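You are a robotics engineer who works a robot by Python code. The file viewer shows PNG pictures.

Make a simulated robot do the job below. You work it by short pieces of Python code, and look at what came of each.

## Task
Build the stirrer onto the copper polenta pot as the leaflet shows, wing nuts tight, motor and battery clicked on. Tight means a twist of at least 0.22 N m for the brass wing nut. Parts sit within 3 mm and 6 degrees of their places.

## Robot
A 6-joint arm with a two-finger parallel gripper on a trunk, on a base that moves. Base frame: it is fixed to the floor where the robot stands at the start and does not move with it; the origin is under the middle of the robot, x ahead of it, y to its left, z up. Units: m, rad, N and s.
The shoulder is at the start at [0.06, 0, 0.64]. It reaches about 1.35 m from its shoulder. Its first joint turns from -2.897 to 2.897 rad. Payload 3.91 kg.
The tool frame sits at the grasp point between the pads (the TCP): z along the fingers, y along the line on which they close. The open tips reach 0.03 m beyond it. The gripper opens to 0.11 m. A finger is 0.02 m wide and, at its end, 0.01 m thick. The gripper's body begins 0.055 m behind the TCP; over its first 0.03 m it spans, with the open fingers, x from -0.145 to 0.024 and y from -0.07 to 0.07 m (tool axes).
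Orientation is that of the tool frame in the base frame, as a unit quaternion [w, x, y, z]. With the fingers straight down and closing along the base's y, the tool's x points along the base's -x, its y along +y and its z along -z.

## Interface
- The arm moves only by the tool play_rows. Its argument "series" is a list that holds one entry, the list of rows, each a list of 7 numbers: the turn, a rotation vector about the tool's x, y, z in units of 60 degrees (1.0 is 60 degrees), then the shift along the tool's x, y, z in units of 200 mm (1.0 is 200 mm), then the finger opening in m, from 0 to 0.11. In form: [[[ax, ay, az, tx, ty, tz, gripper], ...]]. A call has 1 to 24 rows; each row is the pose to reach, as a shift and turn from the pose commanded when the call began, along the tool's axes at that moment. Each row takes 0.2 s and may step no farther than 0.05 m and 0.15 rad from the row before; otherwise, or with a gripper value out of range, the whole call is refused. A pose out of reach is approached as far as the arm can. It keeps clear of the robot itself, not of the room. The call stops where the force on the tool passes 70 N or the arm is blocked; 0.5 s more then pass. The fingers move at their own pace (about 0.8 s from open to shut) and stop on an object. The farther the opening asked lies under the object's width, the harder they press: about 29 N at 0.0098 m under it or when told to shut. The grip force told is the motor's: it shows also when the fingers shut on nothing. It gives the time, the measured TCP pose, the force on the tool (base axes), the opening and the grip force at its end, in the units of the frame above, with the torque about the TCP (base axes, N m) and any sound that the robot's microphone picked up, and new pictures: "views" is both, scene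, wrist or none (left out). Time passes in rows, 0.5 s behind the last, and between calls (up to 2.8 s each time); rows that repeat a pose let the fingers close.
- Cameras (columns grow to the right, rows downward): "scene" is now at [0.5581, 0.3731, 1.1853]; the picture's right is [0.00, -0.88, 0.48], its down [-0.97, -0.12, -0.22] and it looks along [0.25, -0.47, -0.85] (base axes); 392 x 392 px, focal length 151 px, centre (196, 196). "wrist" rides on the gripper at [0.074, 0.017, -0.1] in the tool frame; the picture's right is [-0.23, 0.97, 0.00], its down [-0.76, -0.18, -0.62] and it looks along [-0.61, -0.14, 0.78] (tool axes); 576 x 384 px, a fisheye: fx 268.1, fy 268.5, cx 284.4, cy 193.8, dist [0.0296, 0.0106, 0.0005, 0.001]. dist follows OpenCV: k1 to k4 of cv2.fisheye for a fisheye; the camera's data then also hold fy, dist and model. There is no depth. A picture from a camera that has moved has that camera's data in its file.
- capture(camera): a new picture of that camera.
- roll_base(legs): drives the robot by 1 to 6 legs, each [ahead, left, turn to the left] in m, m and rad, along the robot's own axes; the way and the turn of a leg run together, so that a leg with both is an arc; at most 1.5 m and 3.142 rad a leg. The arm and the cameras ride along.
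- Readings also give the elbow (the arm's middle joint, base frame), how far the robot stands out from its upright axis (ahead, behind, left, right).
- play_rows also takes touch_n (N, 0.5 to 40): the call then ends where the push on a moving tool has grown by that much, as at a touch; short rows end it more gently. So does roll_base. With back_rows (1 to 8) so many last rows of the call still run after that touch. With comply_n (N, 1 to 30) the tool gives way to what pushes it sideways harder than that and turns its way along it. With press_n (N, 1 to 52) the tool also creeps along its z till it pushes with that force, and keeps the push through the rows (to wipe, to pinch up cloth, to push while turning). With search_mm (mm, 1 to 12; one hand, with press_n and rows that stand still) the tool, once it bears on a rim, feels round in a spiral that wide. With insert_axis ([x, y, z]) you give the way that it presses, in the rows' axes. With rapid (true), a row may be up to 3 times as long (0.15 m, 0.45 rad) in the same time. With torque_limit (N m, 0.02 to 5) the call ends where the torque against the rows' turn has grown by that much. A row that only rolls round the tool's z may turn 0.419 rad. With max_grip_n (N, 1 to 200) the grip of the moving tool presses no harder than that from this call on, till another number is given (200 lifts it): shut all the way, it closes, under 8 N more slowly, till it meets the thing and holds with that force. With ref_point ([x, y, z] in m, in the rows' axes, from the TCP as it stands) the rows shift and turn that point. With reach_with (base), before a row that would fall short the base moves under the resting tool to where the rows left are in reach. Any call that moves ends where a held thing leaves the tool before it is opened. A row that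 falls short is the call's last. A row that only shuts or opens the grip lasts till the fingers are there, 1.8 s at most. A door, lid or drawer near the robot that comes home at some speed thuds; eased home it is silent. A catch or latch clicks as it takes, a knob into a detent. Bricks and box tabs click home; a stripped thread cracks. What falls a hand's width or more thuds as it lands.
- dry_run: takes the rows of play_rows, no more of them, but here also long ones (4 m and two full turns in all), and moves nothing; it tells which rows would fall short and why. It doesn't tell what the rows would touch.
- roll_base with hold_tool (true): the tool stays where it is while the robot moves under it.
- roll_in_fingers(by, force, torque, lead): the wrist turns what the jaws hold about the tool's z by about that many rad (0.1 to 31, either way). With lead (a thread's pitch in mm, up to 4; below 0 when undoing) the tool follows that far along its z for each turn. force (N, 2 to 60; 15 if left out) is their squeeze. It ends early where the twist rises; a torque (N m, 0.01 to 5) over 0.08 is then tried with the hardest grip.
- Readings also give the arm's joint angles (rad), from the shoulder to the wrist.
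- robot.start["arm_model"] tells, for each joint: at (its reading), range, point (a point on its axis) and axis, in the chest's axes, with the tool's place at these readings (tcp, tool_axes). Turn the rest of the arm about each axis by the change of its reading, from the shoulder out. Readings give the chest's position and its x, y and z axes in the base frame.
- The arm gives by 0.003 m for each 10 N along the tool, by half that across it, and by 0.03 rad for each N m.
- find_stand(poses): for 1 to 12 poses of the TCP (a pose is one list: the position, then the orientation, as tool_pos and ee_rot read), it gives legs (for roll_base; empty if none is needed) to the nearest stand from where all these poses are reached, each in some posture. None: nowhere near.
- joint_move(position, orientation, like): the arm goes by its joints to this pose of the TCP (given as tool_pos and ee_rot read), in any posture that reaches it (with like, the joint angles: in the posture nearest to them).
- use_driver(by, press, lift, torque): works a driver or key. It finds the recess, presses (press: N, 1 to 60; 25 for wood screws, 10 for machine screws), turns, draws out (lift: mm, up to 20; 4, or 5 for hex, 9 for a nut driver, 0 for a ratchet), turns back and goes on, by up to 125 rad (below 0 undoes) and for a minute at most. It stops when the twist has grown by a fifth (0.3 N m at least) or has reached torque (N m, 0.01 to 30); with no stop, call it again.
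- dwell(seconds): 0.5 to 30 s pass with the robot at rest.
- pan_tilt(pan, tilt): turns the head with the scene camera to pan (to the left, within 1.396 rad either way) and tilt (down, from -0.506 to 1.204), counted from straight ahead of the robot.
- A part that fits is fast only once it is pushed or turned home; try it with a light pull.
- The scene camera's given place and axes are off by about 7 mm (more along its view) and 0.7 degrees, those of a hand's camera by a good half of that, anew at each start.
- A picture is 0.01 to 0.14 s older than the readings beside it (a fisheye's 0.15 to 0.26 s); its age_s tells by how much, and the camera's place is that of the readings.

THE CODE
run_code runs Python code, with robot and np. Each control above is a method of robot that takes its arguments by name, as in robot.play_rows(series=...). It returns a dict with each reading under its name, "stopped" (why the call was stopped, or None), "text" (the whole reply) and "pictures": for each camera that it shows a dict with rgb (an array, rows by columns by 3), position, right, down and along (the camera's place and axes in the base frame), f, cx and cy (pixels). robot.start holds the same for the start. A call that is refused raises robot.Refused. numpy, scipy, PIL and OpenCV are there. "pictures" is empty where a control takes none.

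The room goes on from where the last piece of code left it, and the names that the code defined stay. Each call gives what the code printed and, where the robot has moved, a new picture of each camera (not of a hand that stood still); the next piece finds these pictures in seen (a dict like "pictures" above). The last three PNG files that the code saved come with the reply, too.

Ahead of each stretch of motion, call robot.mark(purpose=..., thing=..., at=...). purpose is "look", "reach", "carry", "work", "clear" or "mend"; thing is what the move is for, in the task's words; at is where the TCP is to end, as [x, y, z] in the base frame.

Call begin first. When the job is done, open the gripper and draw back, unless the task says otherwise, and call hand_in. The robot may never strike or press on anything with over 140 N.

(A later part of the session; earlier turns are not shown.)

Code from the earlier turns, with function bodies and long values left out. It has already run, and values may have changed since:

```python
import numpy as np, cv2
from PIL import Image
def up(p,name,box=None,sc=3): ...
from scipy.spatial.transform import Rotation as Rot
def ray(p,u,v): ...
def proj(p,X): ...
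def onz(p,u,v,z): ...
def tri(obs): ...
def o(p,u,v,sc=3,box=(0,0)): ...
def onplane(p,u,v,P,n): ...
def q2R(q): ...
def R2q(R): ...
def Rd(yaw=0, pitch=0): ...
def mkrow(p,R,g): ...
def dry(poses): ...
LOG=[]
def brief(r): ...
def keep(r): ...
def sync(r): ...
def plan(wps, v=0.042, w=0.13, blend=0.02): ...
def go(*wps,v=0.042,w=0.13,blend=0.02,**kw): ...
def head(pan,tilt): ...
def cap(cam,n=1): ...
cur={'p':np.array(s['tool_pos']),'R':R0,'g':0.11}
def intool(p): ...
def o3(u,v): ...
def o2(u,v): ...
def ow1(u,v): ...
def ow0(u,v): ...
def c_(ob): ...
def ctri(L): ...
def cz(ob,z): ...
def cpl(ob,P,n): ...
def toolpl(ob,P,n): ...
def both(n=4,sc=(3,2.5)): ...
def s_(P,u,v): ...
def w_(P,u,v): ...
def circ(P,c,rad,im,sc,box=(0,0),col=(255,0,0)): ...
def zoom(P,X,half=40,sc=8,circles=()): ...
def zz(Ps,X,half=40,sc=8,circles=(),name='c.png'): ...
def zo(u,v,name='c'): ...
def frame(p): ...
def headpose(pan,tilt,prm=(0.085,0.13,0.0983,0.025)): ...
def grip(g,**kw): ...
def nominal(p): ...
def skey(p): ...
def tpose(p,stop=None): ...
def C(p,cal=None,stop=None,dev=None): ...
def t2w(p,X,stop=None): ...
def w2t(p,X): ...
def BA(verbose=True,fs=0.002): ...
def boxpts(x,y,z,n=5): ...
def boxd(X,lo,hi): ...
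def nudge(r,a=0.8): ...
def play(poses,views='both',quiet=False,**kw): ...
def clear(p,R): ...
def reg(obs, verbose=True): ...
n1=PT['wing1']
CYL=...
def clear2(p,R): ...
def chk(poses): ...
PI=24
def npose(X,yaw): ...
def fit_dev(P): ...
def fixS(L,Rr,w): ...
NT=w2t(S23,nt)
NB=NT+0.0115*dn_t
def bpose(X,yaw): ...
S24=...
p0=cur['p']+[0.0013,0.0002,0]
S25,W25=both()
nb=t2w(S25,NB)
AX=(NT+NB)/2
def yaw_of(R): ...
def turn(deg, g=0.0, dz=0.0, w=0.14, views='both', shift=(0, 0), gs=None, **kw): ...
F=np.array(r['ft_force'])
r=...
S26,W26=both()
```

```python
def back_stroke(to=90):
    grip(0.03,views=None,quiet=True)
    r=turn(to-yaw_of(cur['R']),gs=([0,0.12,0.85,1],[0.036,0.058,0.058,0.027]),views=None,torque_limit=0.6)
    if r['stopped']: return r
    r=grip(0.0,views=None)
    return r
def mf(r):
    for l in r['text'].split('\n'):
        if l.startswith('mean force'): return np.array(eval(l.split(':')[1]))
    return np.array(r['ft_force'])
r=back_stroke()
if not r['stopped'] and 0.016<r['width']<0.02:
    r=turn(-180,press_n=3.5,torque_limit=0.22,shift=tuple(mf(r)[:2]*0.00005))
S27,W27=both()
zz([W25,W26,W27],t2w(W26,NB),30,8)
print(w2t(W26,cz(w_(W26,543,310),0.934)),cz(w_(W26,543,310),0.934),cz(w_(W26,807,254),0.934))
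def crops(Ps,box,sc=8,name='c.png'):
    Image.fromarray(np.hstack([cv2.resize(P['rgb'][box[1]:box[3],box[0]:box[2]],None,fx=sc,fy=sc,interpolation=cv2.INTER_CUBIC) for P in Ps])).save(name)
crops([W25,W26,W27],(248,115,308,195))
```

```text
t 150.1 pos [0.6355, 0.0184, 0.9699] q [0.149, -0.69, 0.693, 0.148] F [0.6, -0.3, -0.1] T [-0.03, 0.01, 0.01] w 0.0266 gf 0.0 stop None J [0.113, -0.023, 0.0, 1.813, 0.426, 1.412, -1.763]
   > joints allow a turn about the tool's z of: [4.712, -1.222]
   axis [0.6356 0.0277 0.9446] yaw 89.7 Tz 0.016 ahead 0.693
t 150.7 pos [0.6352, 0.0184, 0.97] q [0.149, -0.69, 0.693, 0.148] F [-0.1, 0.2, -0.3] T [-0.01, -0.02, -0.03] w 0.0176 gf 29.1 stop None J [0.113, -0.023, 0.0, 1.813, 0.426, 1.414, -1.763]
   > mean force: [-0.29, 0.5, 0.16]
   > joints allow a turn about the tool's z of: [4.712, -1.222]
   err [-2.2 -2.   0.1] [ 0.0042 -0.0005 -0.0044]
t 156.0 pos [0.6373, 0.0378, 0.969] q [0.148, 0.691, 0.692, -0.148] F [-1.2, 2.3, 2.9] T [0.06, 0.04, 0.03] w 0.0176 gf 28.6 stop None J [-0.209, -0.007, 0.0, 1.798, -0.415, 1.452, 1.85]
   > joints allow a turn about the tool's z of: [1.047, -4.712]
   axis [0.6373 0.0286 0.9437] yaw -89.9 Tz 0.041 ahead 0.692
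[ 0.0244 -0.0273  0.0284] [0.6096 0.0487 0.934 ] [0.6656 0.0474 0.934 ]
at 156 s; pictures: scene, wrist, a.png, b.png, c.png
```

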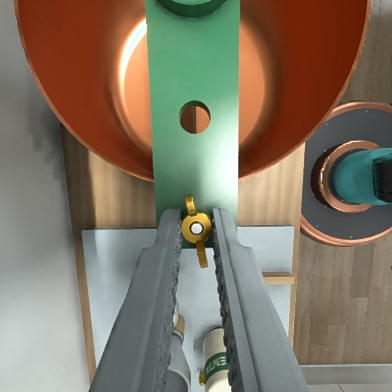

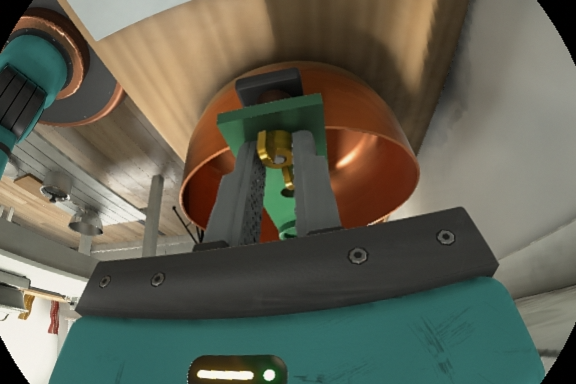

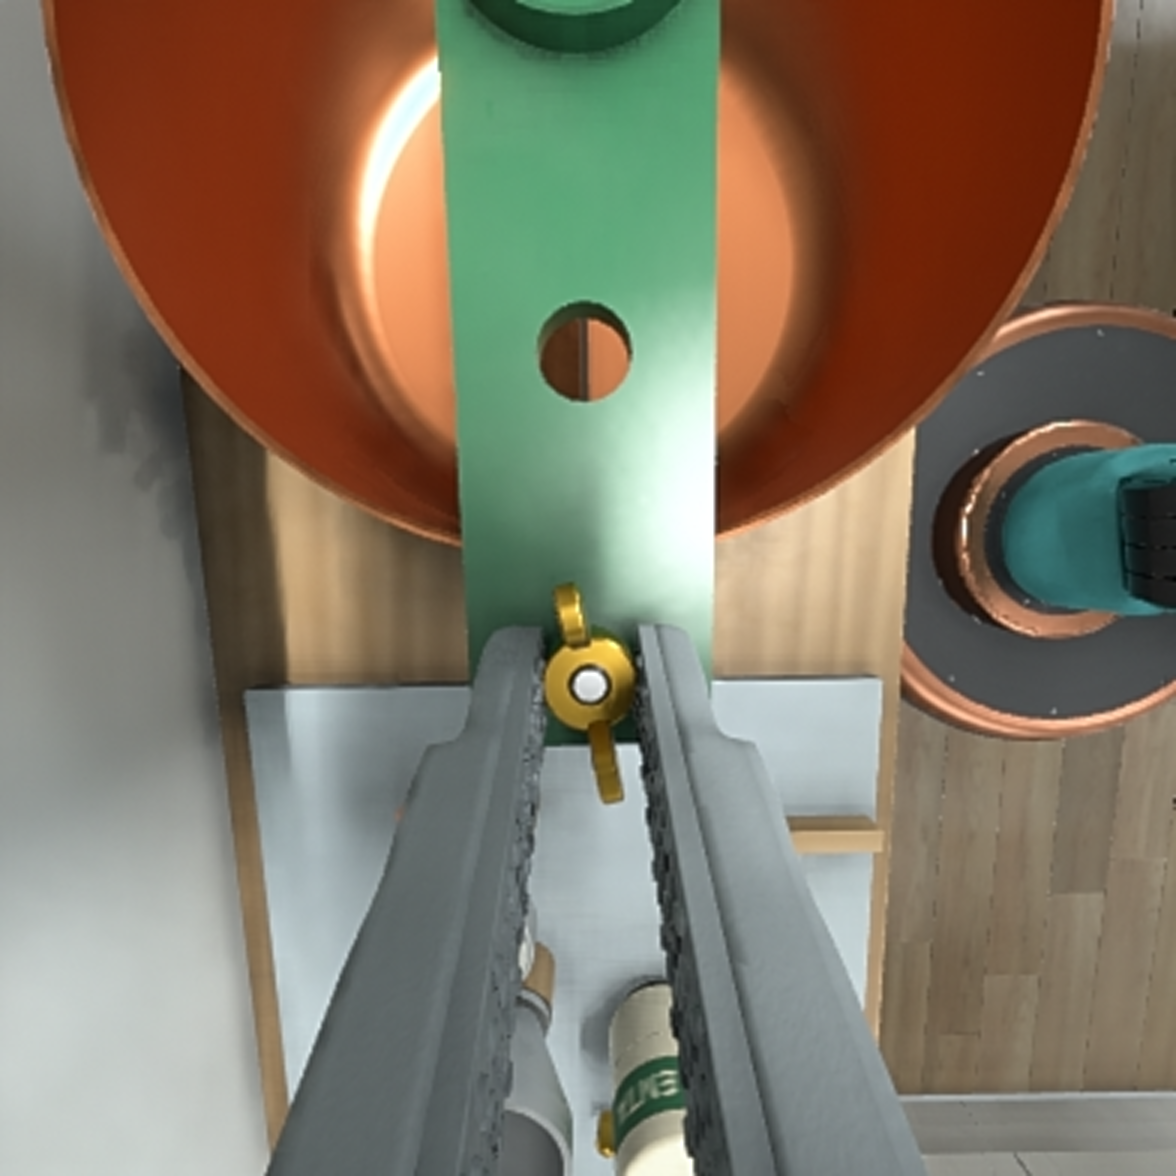

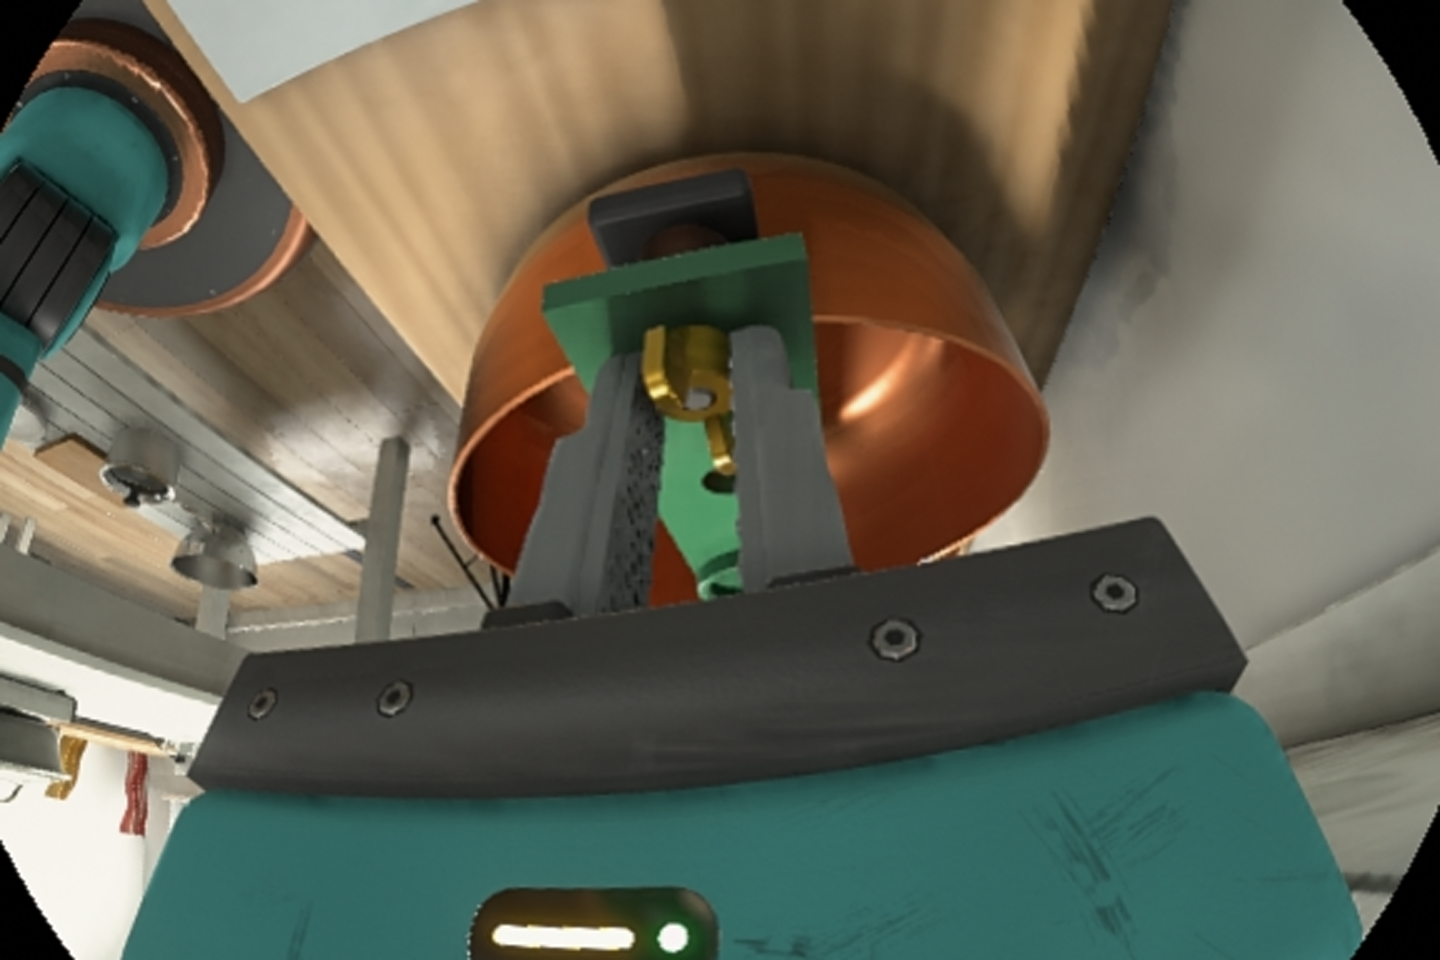

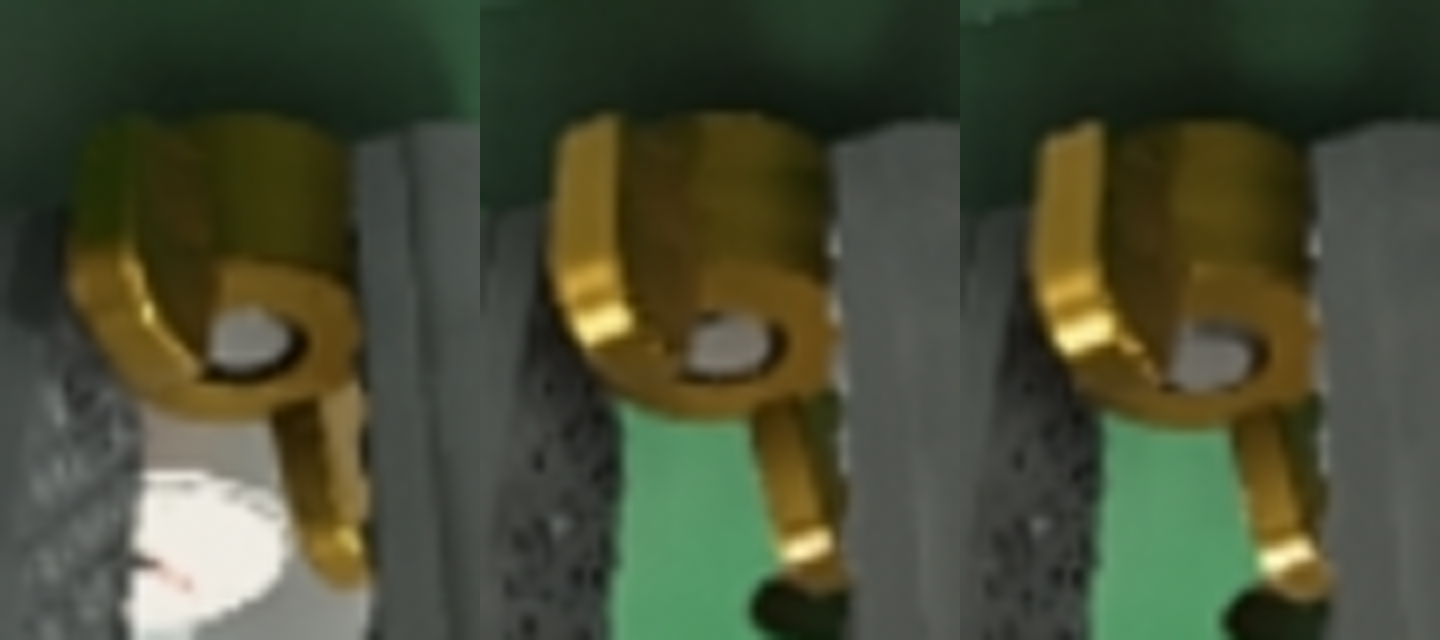

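```python
def back_stroke(to=90,dz=0.0,shift=(0,0)):
    grip(0.03,views=None,quiet=True)
    r=turn(to-yaw_of(cur['R']),gs=([0,0.12,0.85,1],[0.036,0.058,0.058,0.027]),views=None,torque_limit=0.6,dz=dz,shift=shift)
    if r['stopped']: return r
    return grip(0.0,views=None)
WL=[W27]
def strokes(n,dz0=0.0,lim=0.2):
    for i in range(n):
        r=back_stroke(dz=dz0 if i==0 else 0)
        if r['stopped'] or not 0.016<r['width']<0.02: return r
        r=turn(-180,dz=-0.000625,torque_limit=lim);WL.append(r['pictures']['wrist'])
        if r['stopped'] or np.linalg.norm(r['ft_force'])>9: return r
    return r
r=strokes(3,dz0=0.0013)
crops(WL[-4:],(248,105,308,195),6)
```

```text
t 162.6 pos [0.6363, 0.0198, 0.97] q [-0.148, 0.693, -0.69, -0.146] F [1.2, -0.3, -0.5] T [-0.01, -0.01, 0.0] w 0.0265 gf 0.0 stop None J [0.11, -0.023, 0.0, 1.813, 0.421, 1.41, -1.766]
   > joints allow a turn about the tool's z of: [4.712, -1.222]
   axis [0.6364 0.029  0.9446] yaw 90.2 Tz 0.011 ahead 0.693
t 163.1 pos [0.6361, 0.0201, 0.97] q [-0.147, 0.693, -0.69, -0.146] F [-1.1, -1.1, 0.2] T [0.0, 0.02, 0.0] w 0.0177 gf 29.2 stop None J [0.11, -0.023, 0.0, 1.813, 0.421, 1.412, -1.765]
   > mean force: [-0.69, -0.79, -0.29]
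   > joints allow a turn about the tool's z of: [4.712, -1.222]
   err [-1.3 -0.3 -0.3] [-0.0013 -0.0023  0.0039]
t 168.3 pos [0.6353, 0.0385, 0.9694] q [0.147, 0.691, 0.692, -0.15] F [-0.3, -0.3, 0.6] T [0.01, 0.02, 0.07] w 0.0178 gf 29.6 stop None J [-0.209, -0.009, 0.0, 1.799, -0.417, 1.452, 1.85]
   > joints allow a turn about the tool's z of: [1.047, -4.712]
   axis [0.6352 0.0292 0.9441] yaw -90.0 Tz 0.073 ahead 0.692
t 174.6 pos [0.6357, 0.0188, 0.969] q [0.148, -0.691, 0.693, 0.145] F [-0.2, -0.9, -0.5] T [-0.01, 0.01, 0.02] w 0.0273 gf 0.0 stop None J [0.112, -0.024, 0.0, 1.817, 0.422, 1.407, -1.765]
   > joints allow a turn about the tool's z of: [4.712, -1.222]
   axis [0.6358 0.0279 0.9436] yaw 89.8 Tz 0.018 ahead 0.692
t 175.1 pos [0.6358, 0.0185, 0.9689] q [-0.147, 0.692, -0.692, -0.146] F [-0.3, 0.5, 0.8] T [0.03, 0.01, 0.0] w 0.0177 gf 29.4 stop None J [0.112, -0.024, 0.0, 1.815, 0.422, 1.41, -1.765]
   > mean force: [-0.5, 0.22, 0.44]
   > joints allow a turn about the tool's z of: [4.712, -1.222]
   err [-1.6 -1.9 -0.8] [-0.0016 -0.0014 -0.0003]
t 180.5 pos [0.6369, 0.0384, 0.9691] q [0.147, 0.694, 0.689, -0.148] F [-4.0, 3.1, 0.0] T [0.06, 0.03, -0.01] w 0.0177 gf 29.1 stop None J [-0.208, -0.007, 0.0, 1.799, -0.414, 1.45, 1.857]
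   > joints allow a turn about the tool's z of: [1.047, -4.712]
   axis [0.6368 0.0292 0.9438] yaw -90.4 Tz 0.027 ahead 0.692
t 187.4 pos [0.6364, 0.0187, 0.9684] q [0.149, -0.69, 0.693, 0.145] F [0.3, -0.4, -0.5] T [0.01, 0.0, 0.03] w 0.027 gf 0.0 stop None J [0.113, -0.026, 0.0, 1.819, 0.426, 1.405, -1.765]
   > joints allow a turn about the tool's z of: [4.712, -1.222]
   axis [0.6366 0.0279 0.943 ] yaw 89.7 Tz 0.033 ahead 0.692
t 187.9 pos [0.6365, 0.0186, 0.9683] q [0.149, -0.69, 0.693, 0.145] F [0.9, 0.8, 0.9] T [0.02, 0.02, -0.03] w 0.0178 gf 28.9 stop None J [0.113, -0.024, 0.0, 1.819, 0.426, 1.405, -1.765]
   > mean force: [0.27, 0.06, 0.13]
   > joints allow a turn about the tool's z of: [4.712, -1.222]
   err [-0.9 -1.8 -0.8] [ 0.     -0.0047 -0.0053]
t 193.1 pos [0.6362, 0.0391, 0.9685] q [0.148, 0.692, 0.691, -0.148] F [-3.6, 1.9, -0.2] T [0.09, 0.0, 0.0] w 0.0177 gf 29.2 stop None J [-0.208, -0.007, 0.0, 1.801, -0.414, 1.45, 1.854]
   > joints allow a turn about the tool's z of: [1.047, -4.712]
   axis [0.6362 0.0299 0.9432] yaw -90.1 Tz 0.033 ahead 0.692
at 193 s; pictures: scene, wrist, c.png
```

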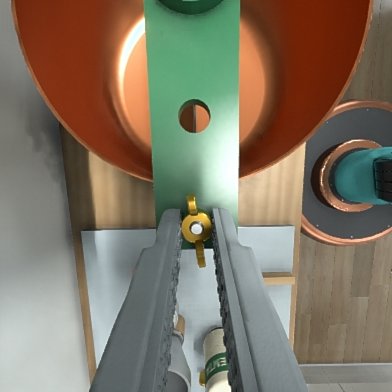

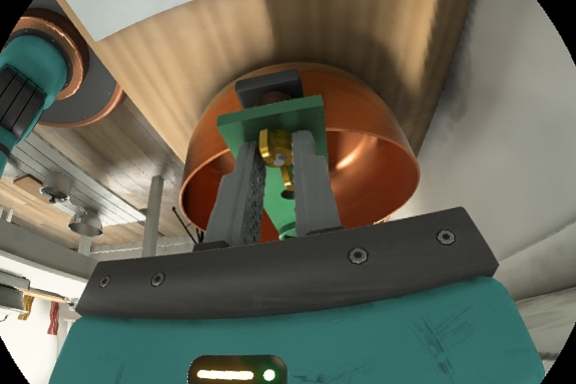

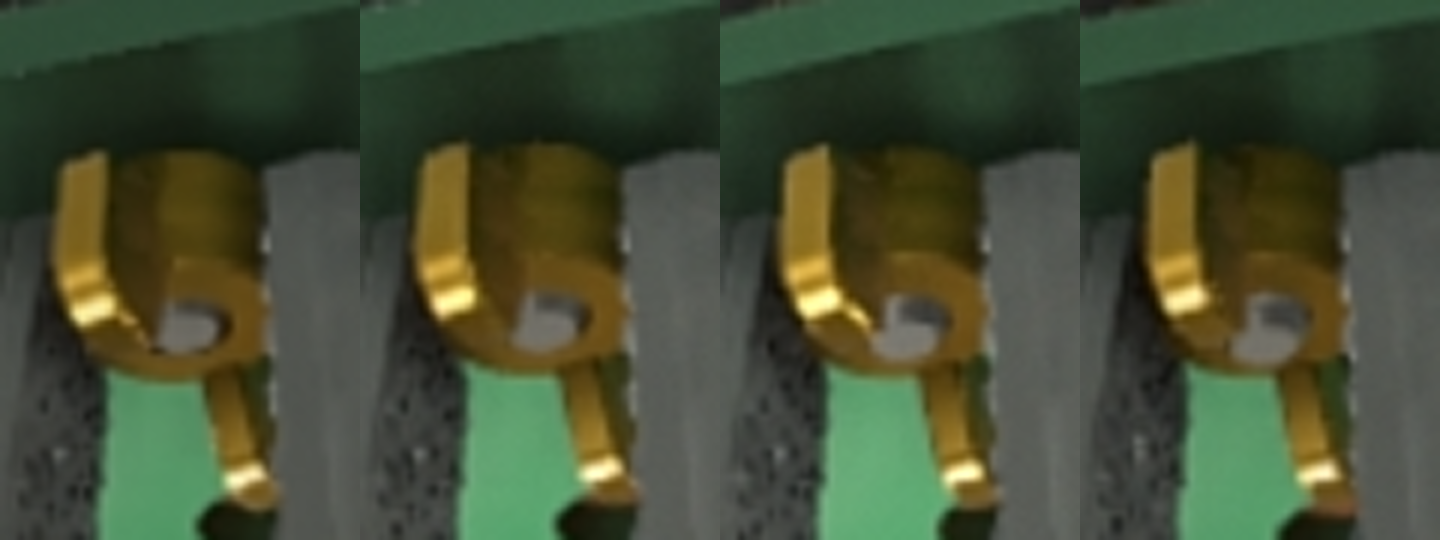

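```python
def strokes(n,dz0=0.0,lim=0.18,sh0=(0,0)):
    for i in range(n):
        r=back_stroke(dz=dz0 if i==0 else 0,shift=sh0 if i==0 else (0,0))
        if r['stopped'] or not 0.016<r['width']<0.02: return r
        r=turn(-180,dz=-0.000625,torque_limit=lim);WL.append(r['pictures']['wrist']);print('--- stroke',i+1)
        if r['stopped'] or np.linalg.norm(r['ft_force'])>9: return r
    return r
r=strokes(4,sh0=(-0.0003,0.0002))
crops(WL[-4:],(248,105,308,195),6)
```

```text
t 200.6 pos [0.6351, 0.0208, 0.9694] q [0.15, -0.691, 0.692, 0.147] F [0.0, 0.9, 0.2] T [-0.03, -0.01, 0.03] w 0.0273 gf 0.0 stop None J [0.11, -0.026, 0.0, 1.82, 0.426, 1.403, -1.763]
   > joints allow a turn about the tool's z of: [4.712, -1.222]
   axis [0.6352 0.0301 0.9441] yaw 89.9 Tz 0.03 ahead 0.692
t 201.1 pos [0.6352, 0.0208, 0.9694] q [0.149, -0.691, 0.692, 0.147] F [-3.9, 0.5, -0.1] T [0.06, 0.01, -0.03] w 0.0175 gf 29.2 stop None J [0.11, -0.024, 0.0, 1.819, 0.426, 1.405, -1.763]
   > mean force: [-1.71, -0.11, 0.01]
   > joints allow a turn about the tool's z of: [4.712, -1.222]
   err [-1.9  0.2  0.9] [ 0.0028 -0.0025 -0.002 ]
t 206.4 pos [0.6359, 0.037, 0.9684] q [0.15, 0.692, 0.69, -0.151] F [-5.3, -6.4, 2.3] T [-0.08, 0.07, 0.11] w 0.0174 gf 29.5 stop None J [-0.211, -0.007, 0.0, 1.801, -0.421, 1.454, 1.857]
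   > joints allow a turn about the tool's z of: [1.047, -4.712]
   axis [0.6359 0.0276 0.9431] yaw -90.2 Tz 0.16 ahead 0.692
--- stroke 1
t 212.9 pos [0.6366, 0.0189, 0.9676] q [0.149, -0.69, 0.693, 0.146] F [0.3, -0.1, -0.8] T [0.03, 0.0, 0.0] w 0.0269 gf 0.0 stop None J [0.112, -0.024, 0.0, 1.82, 0.424, 1.403, -1.765]
   > joints allow a turn about the tool's z of: [4.712, -1.222]
   axis [0.6367 0.0281 0.9423] yaw 89.7 Tz 0.003 ahead 0.692
t 213.5 pos [0.6364, 0.0188, 0.9674] q [0.149, -0.691, 0.692, 0.147] F [-2.9, 0.4, 0.5] T [-0.01, 0.02, -0.01] w 0.0174 gf 29.5 stop None J [0.112, -0.023, 0.0, 1.82, 0.424, 1.405, -1.766]
   > mean force: [-0.67, 0.04, 0.16]
   > joints allow a turn about the tool's z of: [4.712, -1.222]
   err [-0.7 -1.8 -0.4] [ 0.0028 -0.0025 -0.002 ]
t 216.0 pos [0.6313, 0.0215, 0.9665] q [0.181, -0.453, 0.867, 0.099] F [-1.0, -2.9, -0.5] T [-0.04, 0.03, -0.16] w 0.0179 gf 28.9 stop stopped in row 7: the torque grew by the amount asked; the commanded pose is now the measured one J [0.089, -0.11, 0.0, 1.909, 0.398, 1.161, -1.178]
   > joints allow a turn about the tool's z of: [4.189, -1.745]
   > stopped in row 7: the torque grew by the amount asked; the commanded pose is now the measured one
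   axis [0.6363 0.0291 0.9411] yaw 55.3 Tz -0.153 ahead 0.695
--- stroke 2
at 216 s; pictures: scene, wrist, c.png
```

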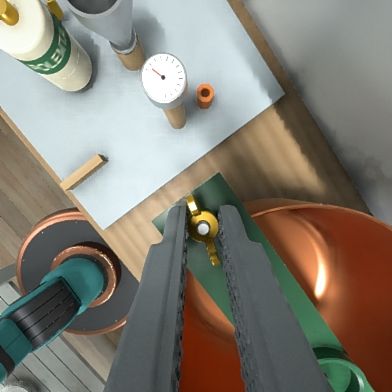

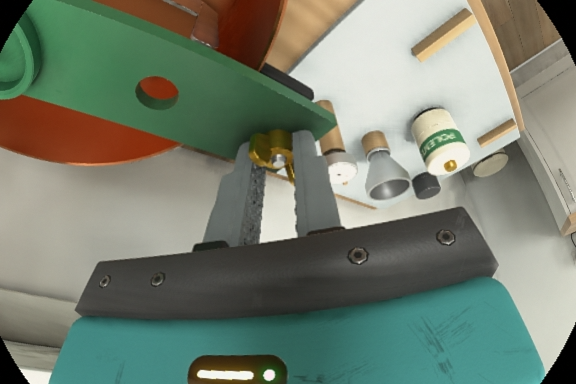

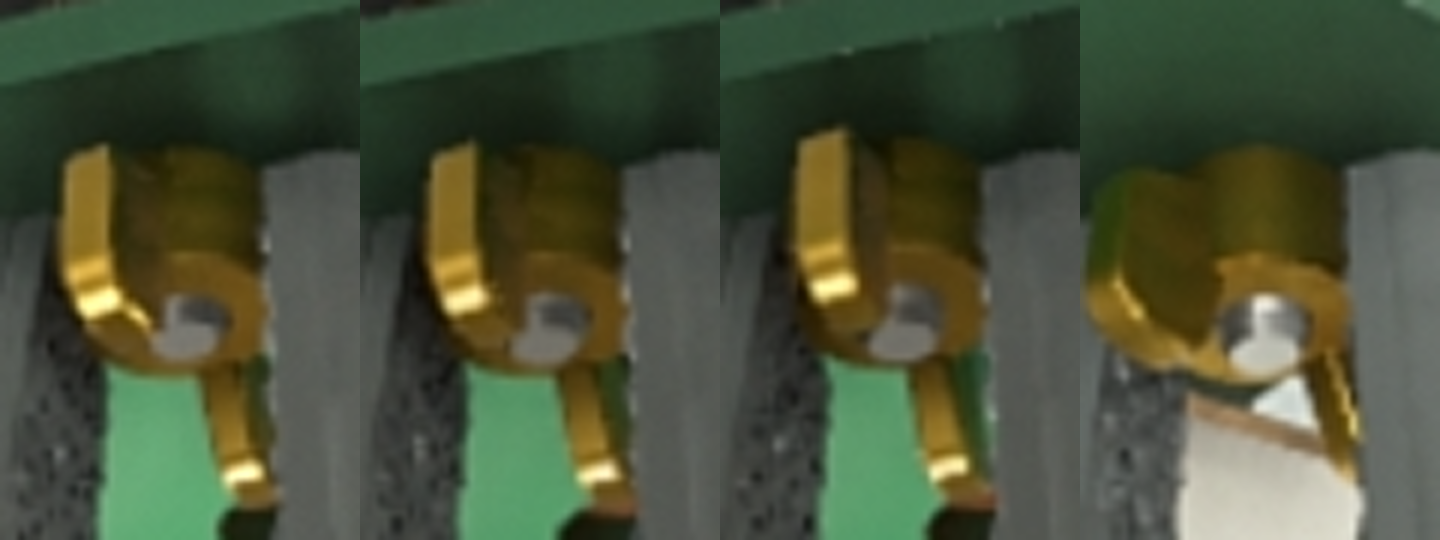

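```python
sync(r)
r=turn(-2.5,w=0.012);WL.append(r['pictures']['wrist'])
crops(WL[-3:],(248,105,308,195),7)
```

```text
t 217.5 pos [0.6311, 0.022, 0.9664] q [0.183, -0.437, 0.876, 0.093] F [-4.0, -0.2, -0.1] T [-0.12, 0.03, 0.08] w 0.0178 gf 29.4 stop None J [0.086, -0.115, 0.0, 1.913, 0.387, 1.145, -1.138]
   > joints allow a turn about the tool's z of: [4.014, -1.745]
   axis [0.6365 0.0293 0.941 ] yaw 53.1 Tz 0.052 ahead 0.696
at 217 s; pictures: scene, wrist, c.png
```

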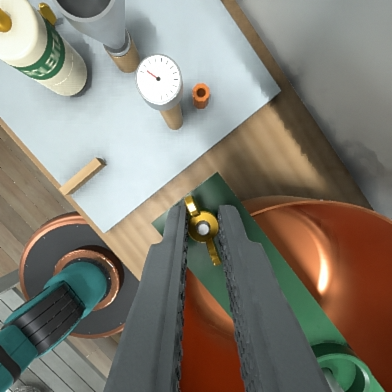

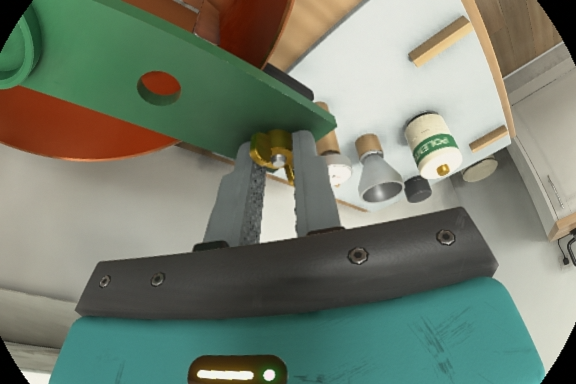

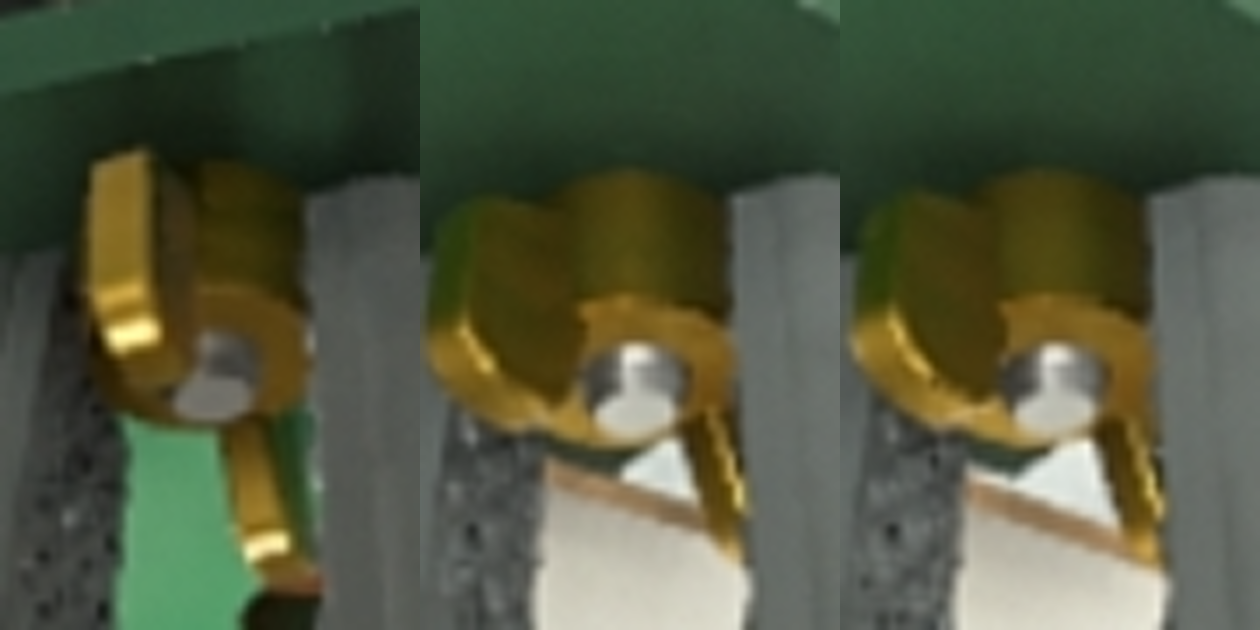

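```python
r=turn(-24,w=0.018,torque_limit=0.27,shift=(-0.0003,0));WL.append(r['pictures']['wrist'])
crops(WL[-3:],(248,105,308,195),7)
crops([x['pictures']['scene'] for x in LOG[-3:]],(170,185,235,275),7,'d.png')
```

```text
t 219.0 pos [0.6309, 0.0228, 0.9668] q [0.184, -0.411, 0.888, 0.091] F [2.2, 0.9, 0.6] T [0.03, 0.03, -0.08] w 0.0178 gf 28.6 stop stopped in row 6: the torque grew by the amount asked; the commanded pose is now the measured one J [0.08, -0.12, 0.0, 1.918, 0.377, 1.127, -1.072]
   > joints allow a turn about the tool's z of: [4.014, -1.92]
   > stopped in row 6: the torque grew by the amount asked; the commanded pose is now the measured one
   axis [0.6365 0.0299 0.9414] yaw 49.8 Tz -0.07 ahead 0.698
at 219 s; pictures: scene, wrist, c.png, d.png
```

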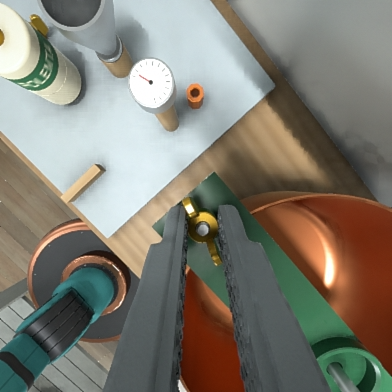

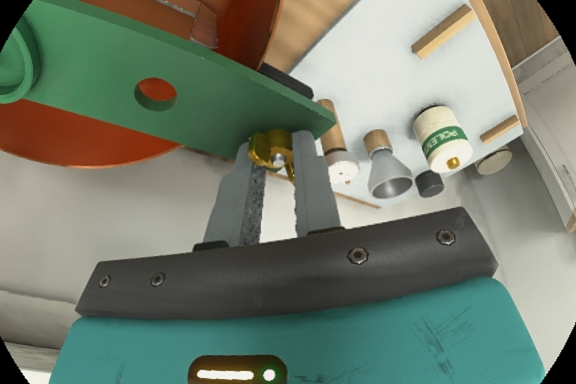

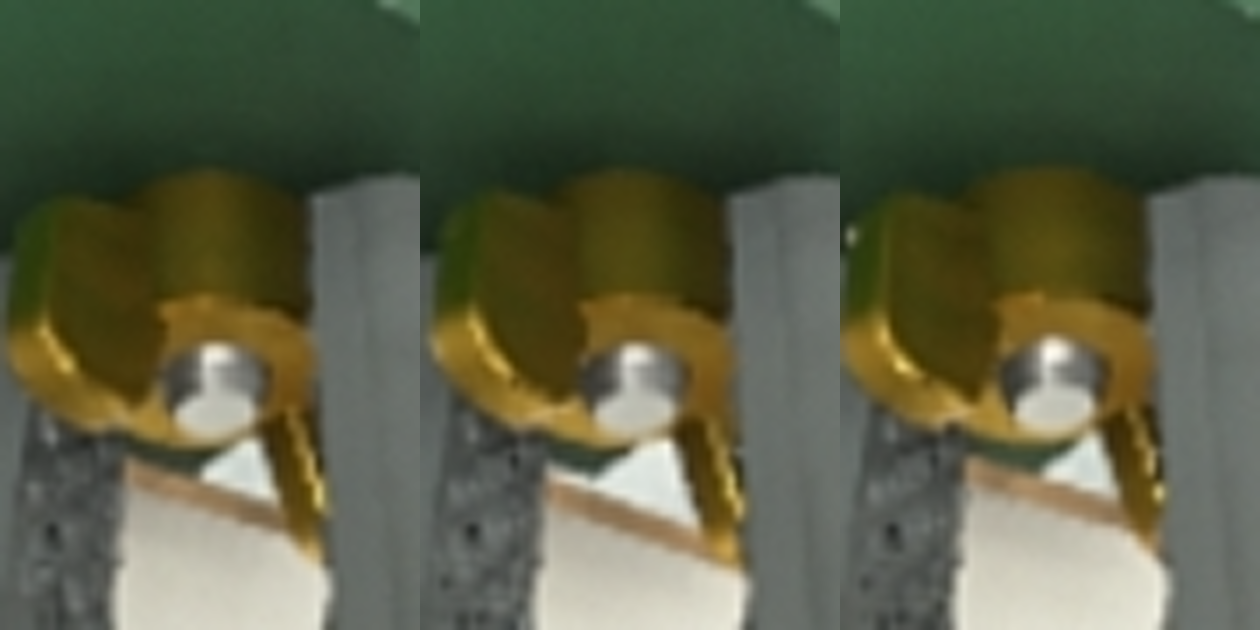

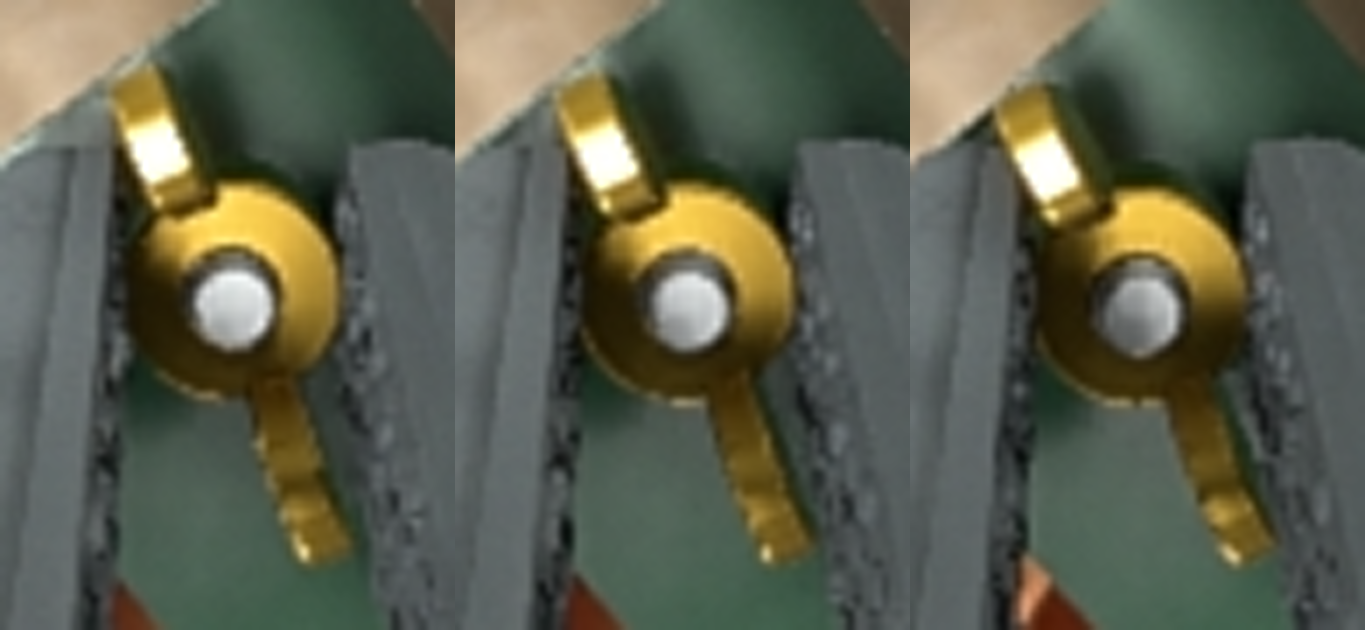

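```python
sync(r)
r=turn(-10,w=0.012,torque_limit=0.38);WL.append(r['pictures']['wrist'])
crops([x['pictures']['scene'] for x in LOG[-3:]],(170,185,235,275),7,'d.png')
```

```text
t 220.2 pos [0.631, 0.0229, 0.9668] q [0.182, -0.407, 0.89, 0.091] F [1.9, 2.1, 0.8] T [0.05, 0.04, -0.02] w 0.0178 gf 29.6 stop stopped in row 4: the torque grew by the amount asked; the commanded pose is now the measured one J [0.079, -0.12, 0.0, 1.916, 0.374, 1.129, -1.059]
   > joints allow a turn about the tool's z of: [4.014, -1.92]
   > stopped in row 4: the torque grew by the amount asked; the commanded pose is now the measured one
   axis [0.6366 0.0299 0.9414] yaw 49.3 Tz -0.018 ahead 0.699
at 220 s; pictures: scene, wrist, d.png
```

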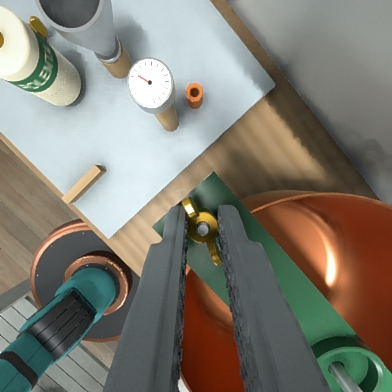

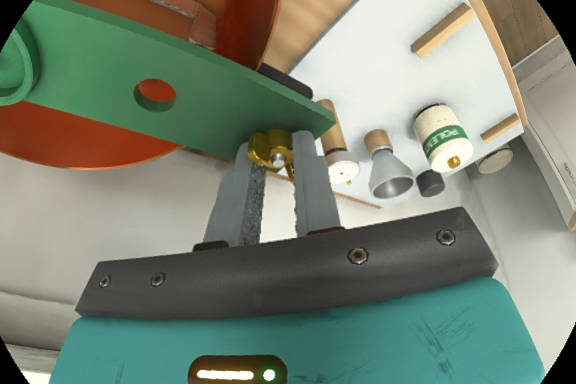

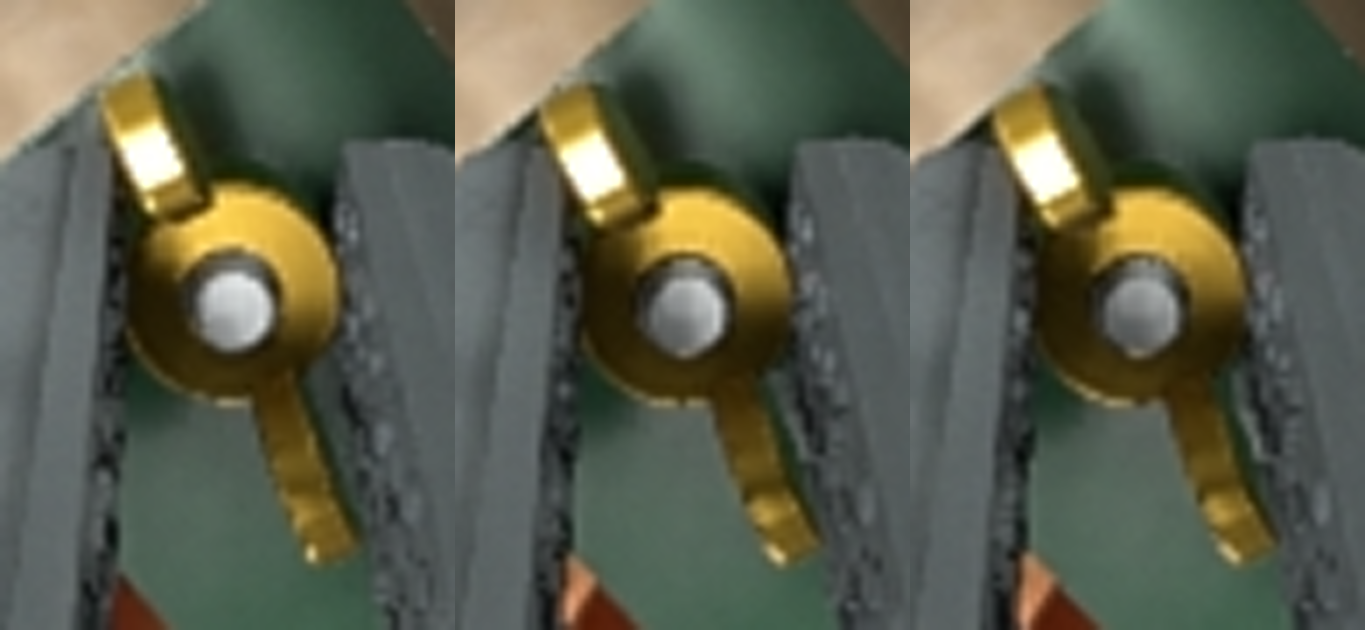

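```python
sync(r)
robot.mark(purpose="clear",thing="brass wing nut",at=[0.62,0.02,1.02])
r=grip(0.032,views=None,quiet=True)
CYL['sL']=(0.636,0.029,0.024,0.96)
pg,Rg=npose([n1[0],n1[1],0.8165],-22)
back=-Rg.apply([0,0,1.])
print({k:round(v,4) for k,v in clear2(pg,Rg).items() if v<0.04})
P=plan([(cur['p']+[-0.005,-0.004,0.05],None,None),([0.575,0.27,1.0],Rd(-15,PI),None),(pg+back*0.11,Rg,None),(pg+back*0.045,None,None)],blend=0.02)
if chk(P)>0.007:
    robot.mark(purpose="reach",thing="second brass wing nut",at=[float(x) for x in pg])
    r=play(P)
    S28,W28=both()
    zz([S28,W28],n1,40,8,[(n1,0.0092)])
```

```text
{'funnel': 0.0265, 'motor': 0.0168, 'knob': 0.016}
clear {'head': 0.0095} 16
t 225.0 pos [0.5896, 0.3377, 0.8883] q [0.207, 0.188, 0.959, -0.04] F [0.6, -0.6, 0.5] T [0.01, 0.01, -0.03] w 0.0318 gf 0.0 stop None J [-0.688, 0.012, 0.0, 1.929, -0.436, 1.028, 1.271]
   > joints allow a turn about the tool's z of: [1.745, -4.189]
   err [-0.8 -0.3  2.1] [-0.0013 -0.0061 -0.003 ]
at 225 s; pictures: scene, wrist, a.png, b.png, c.png
```

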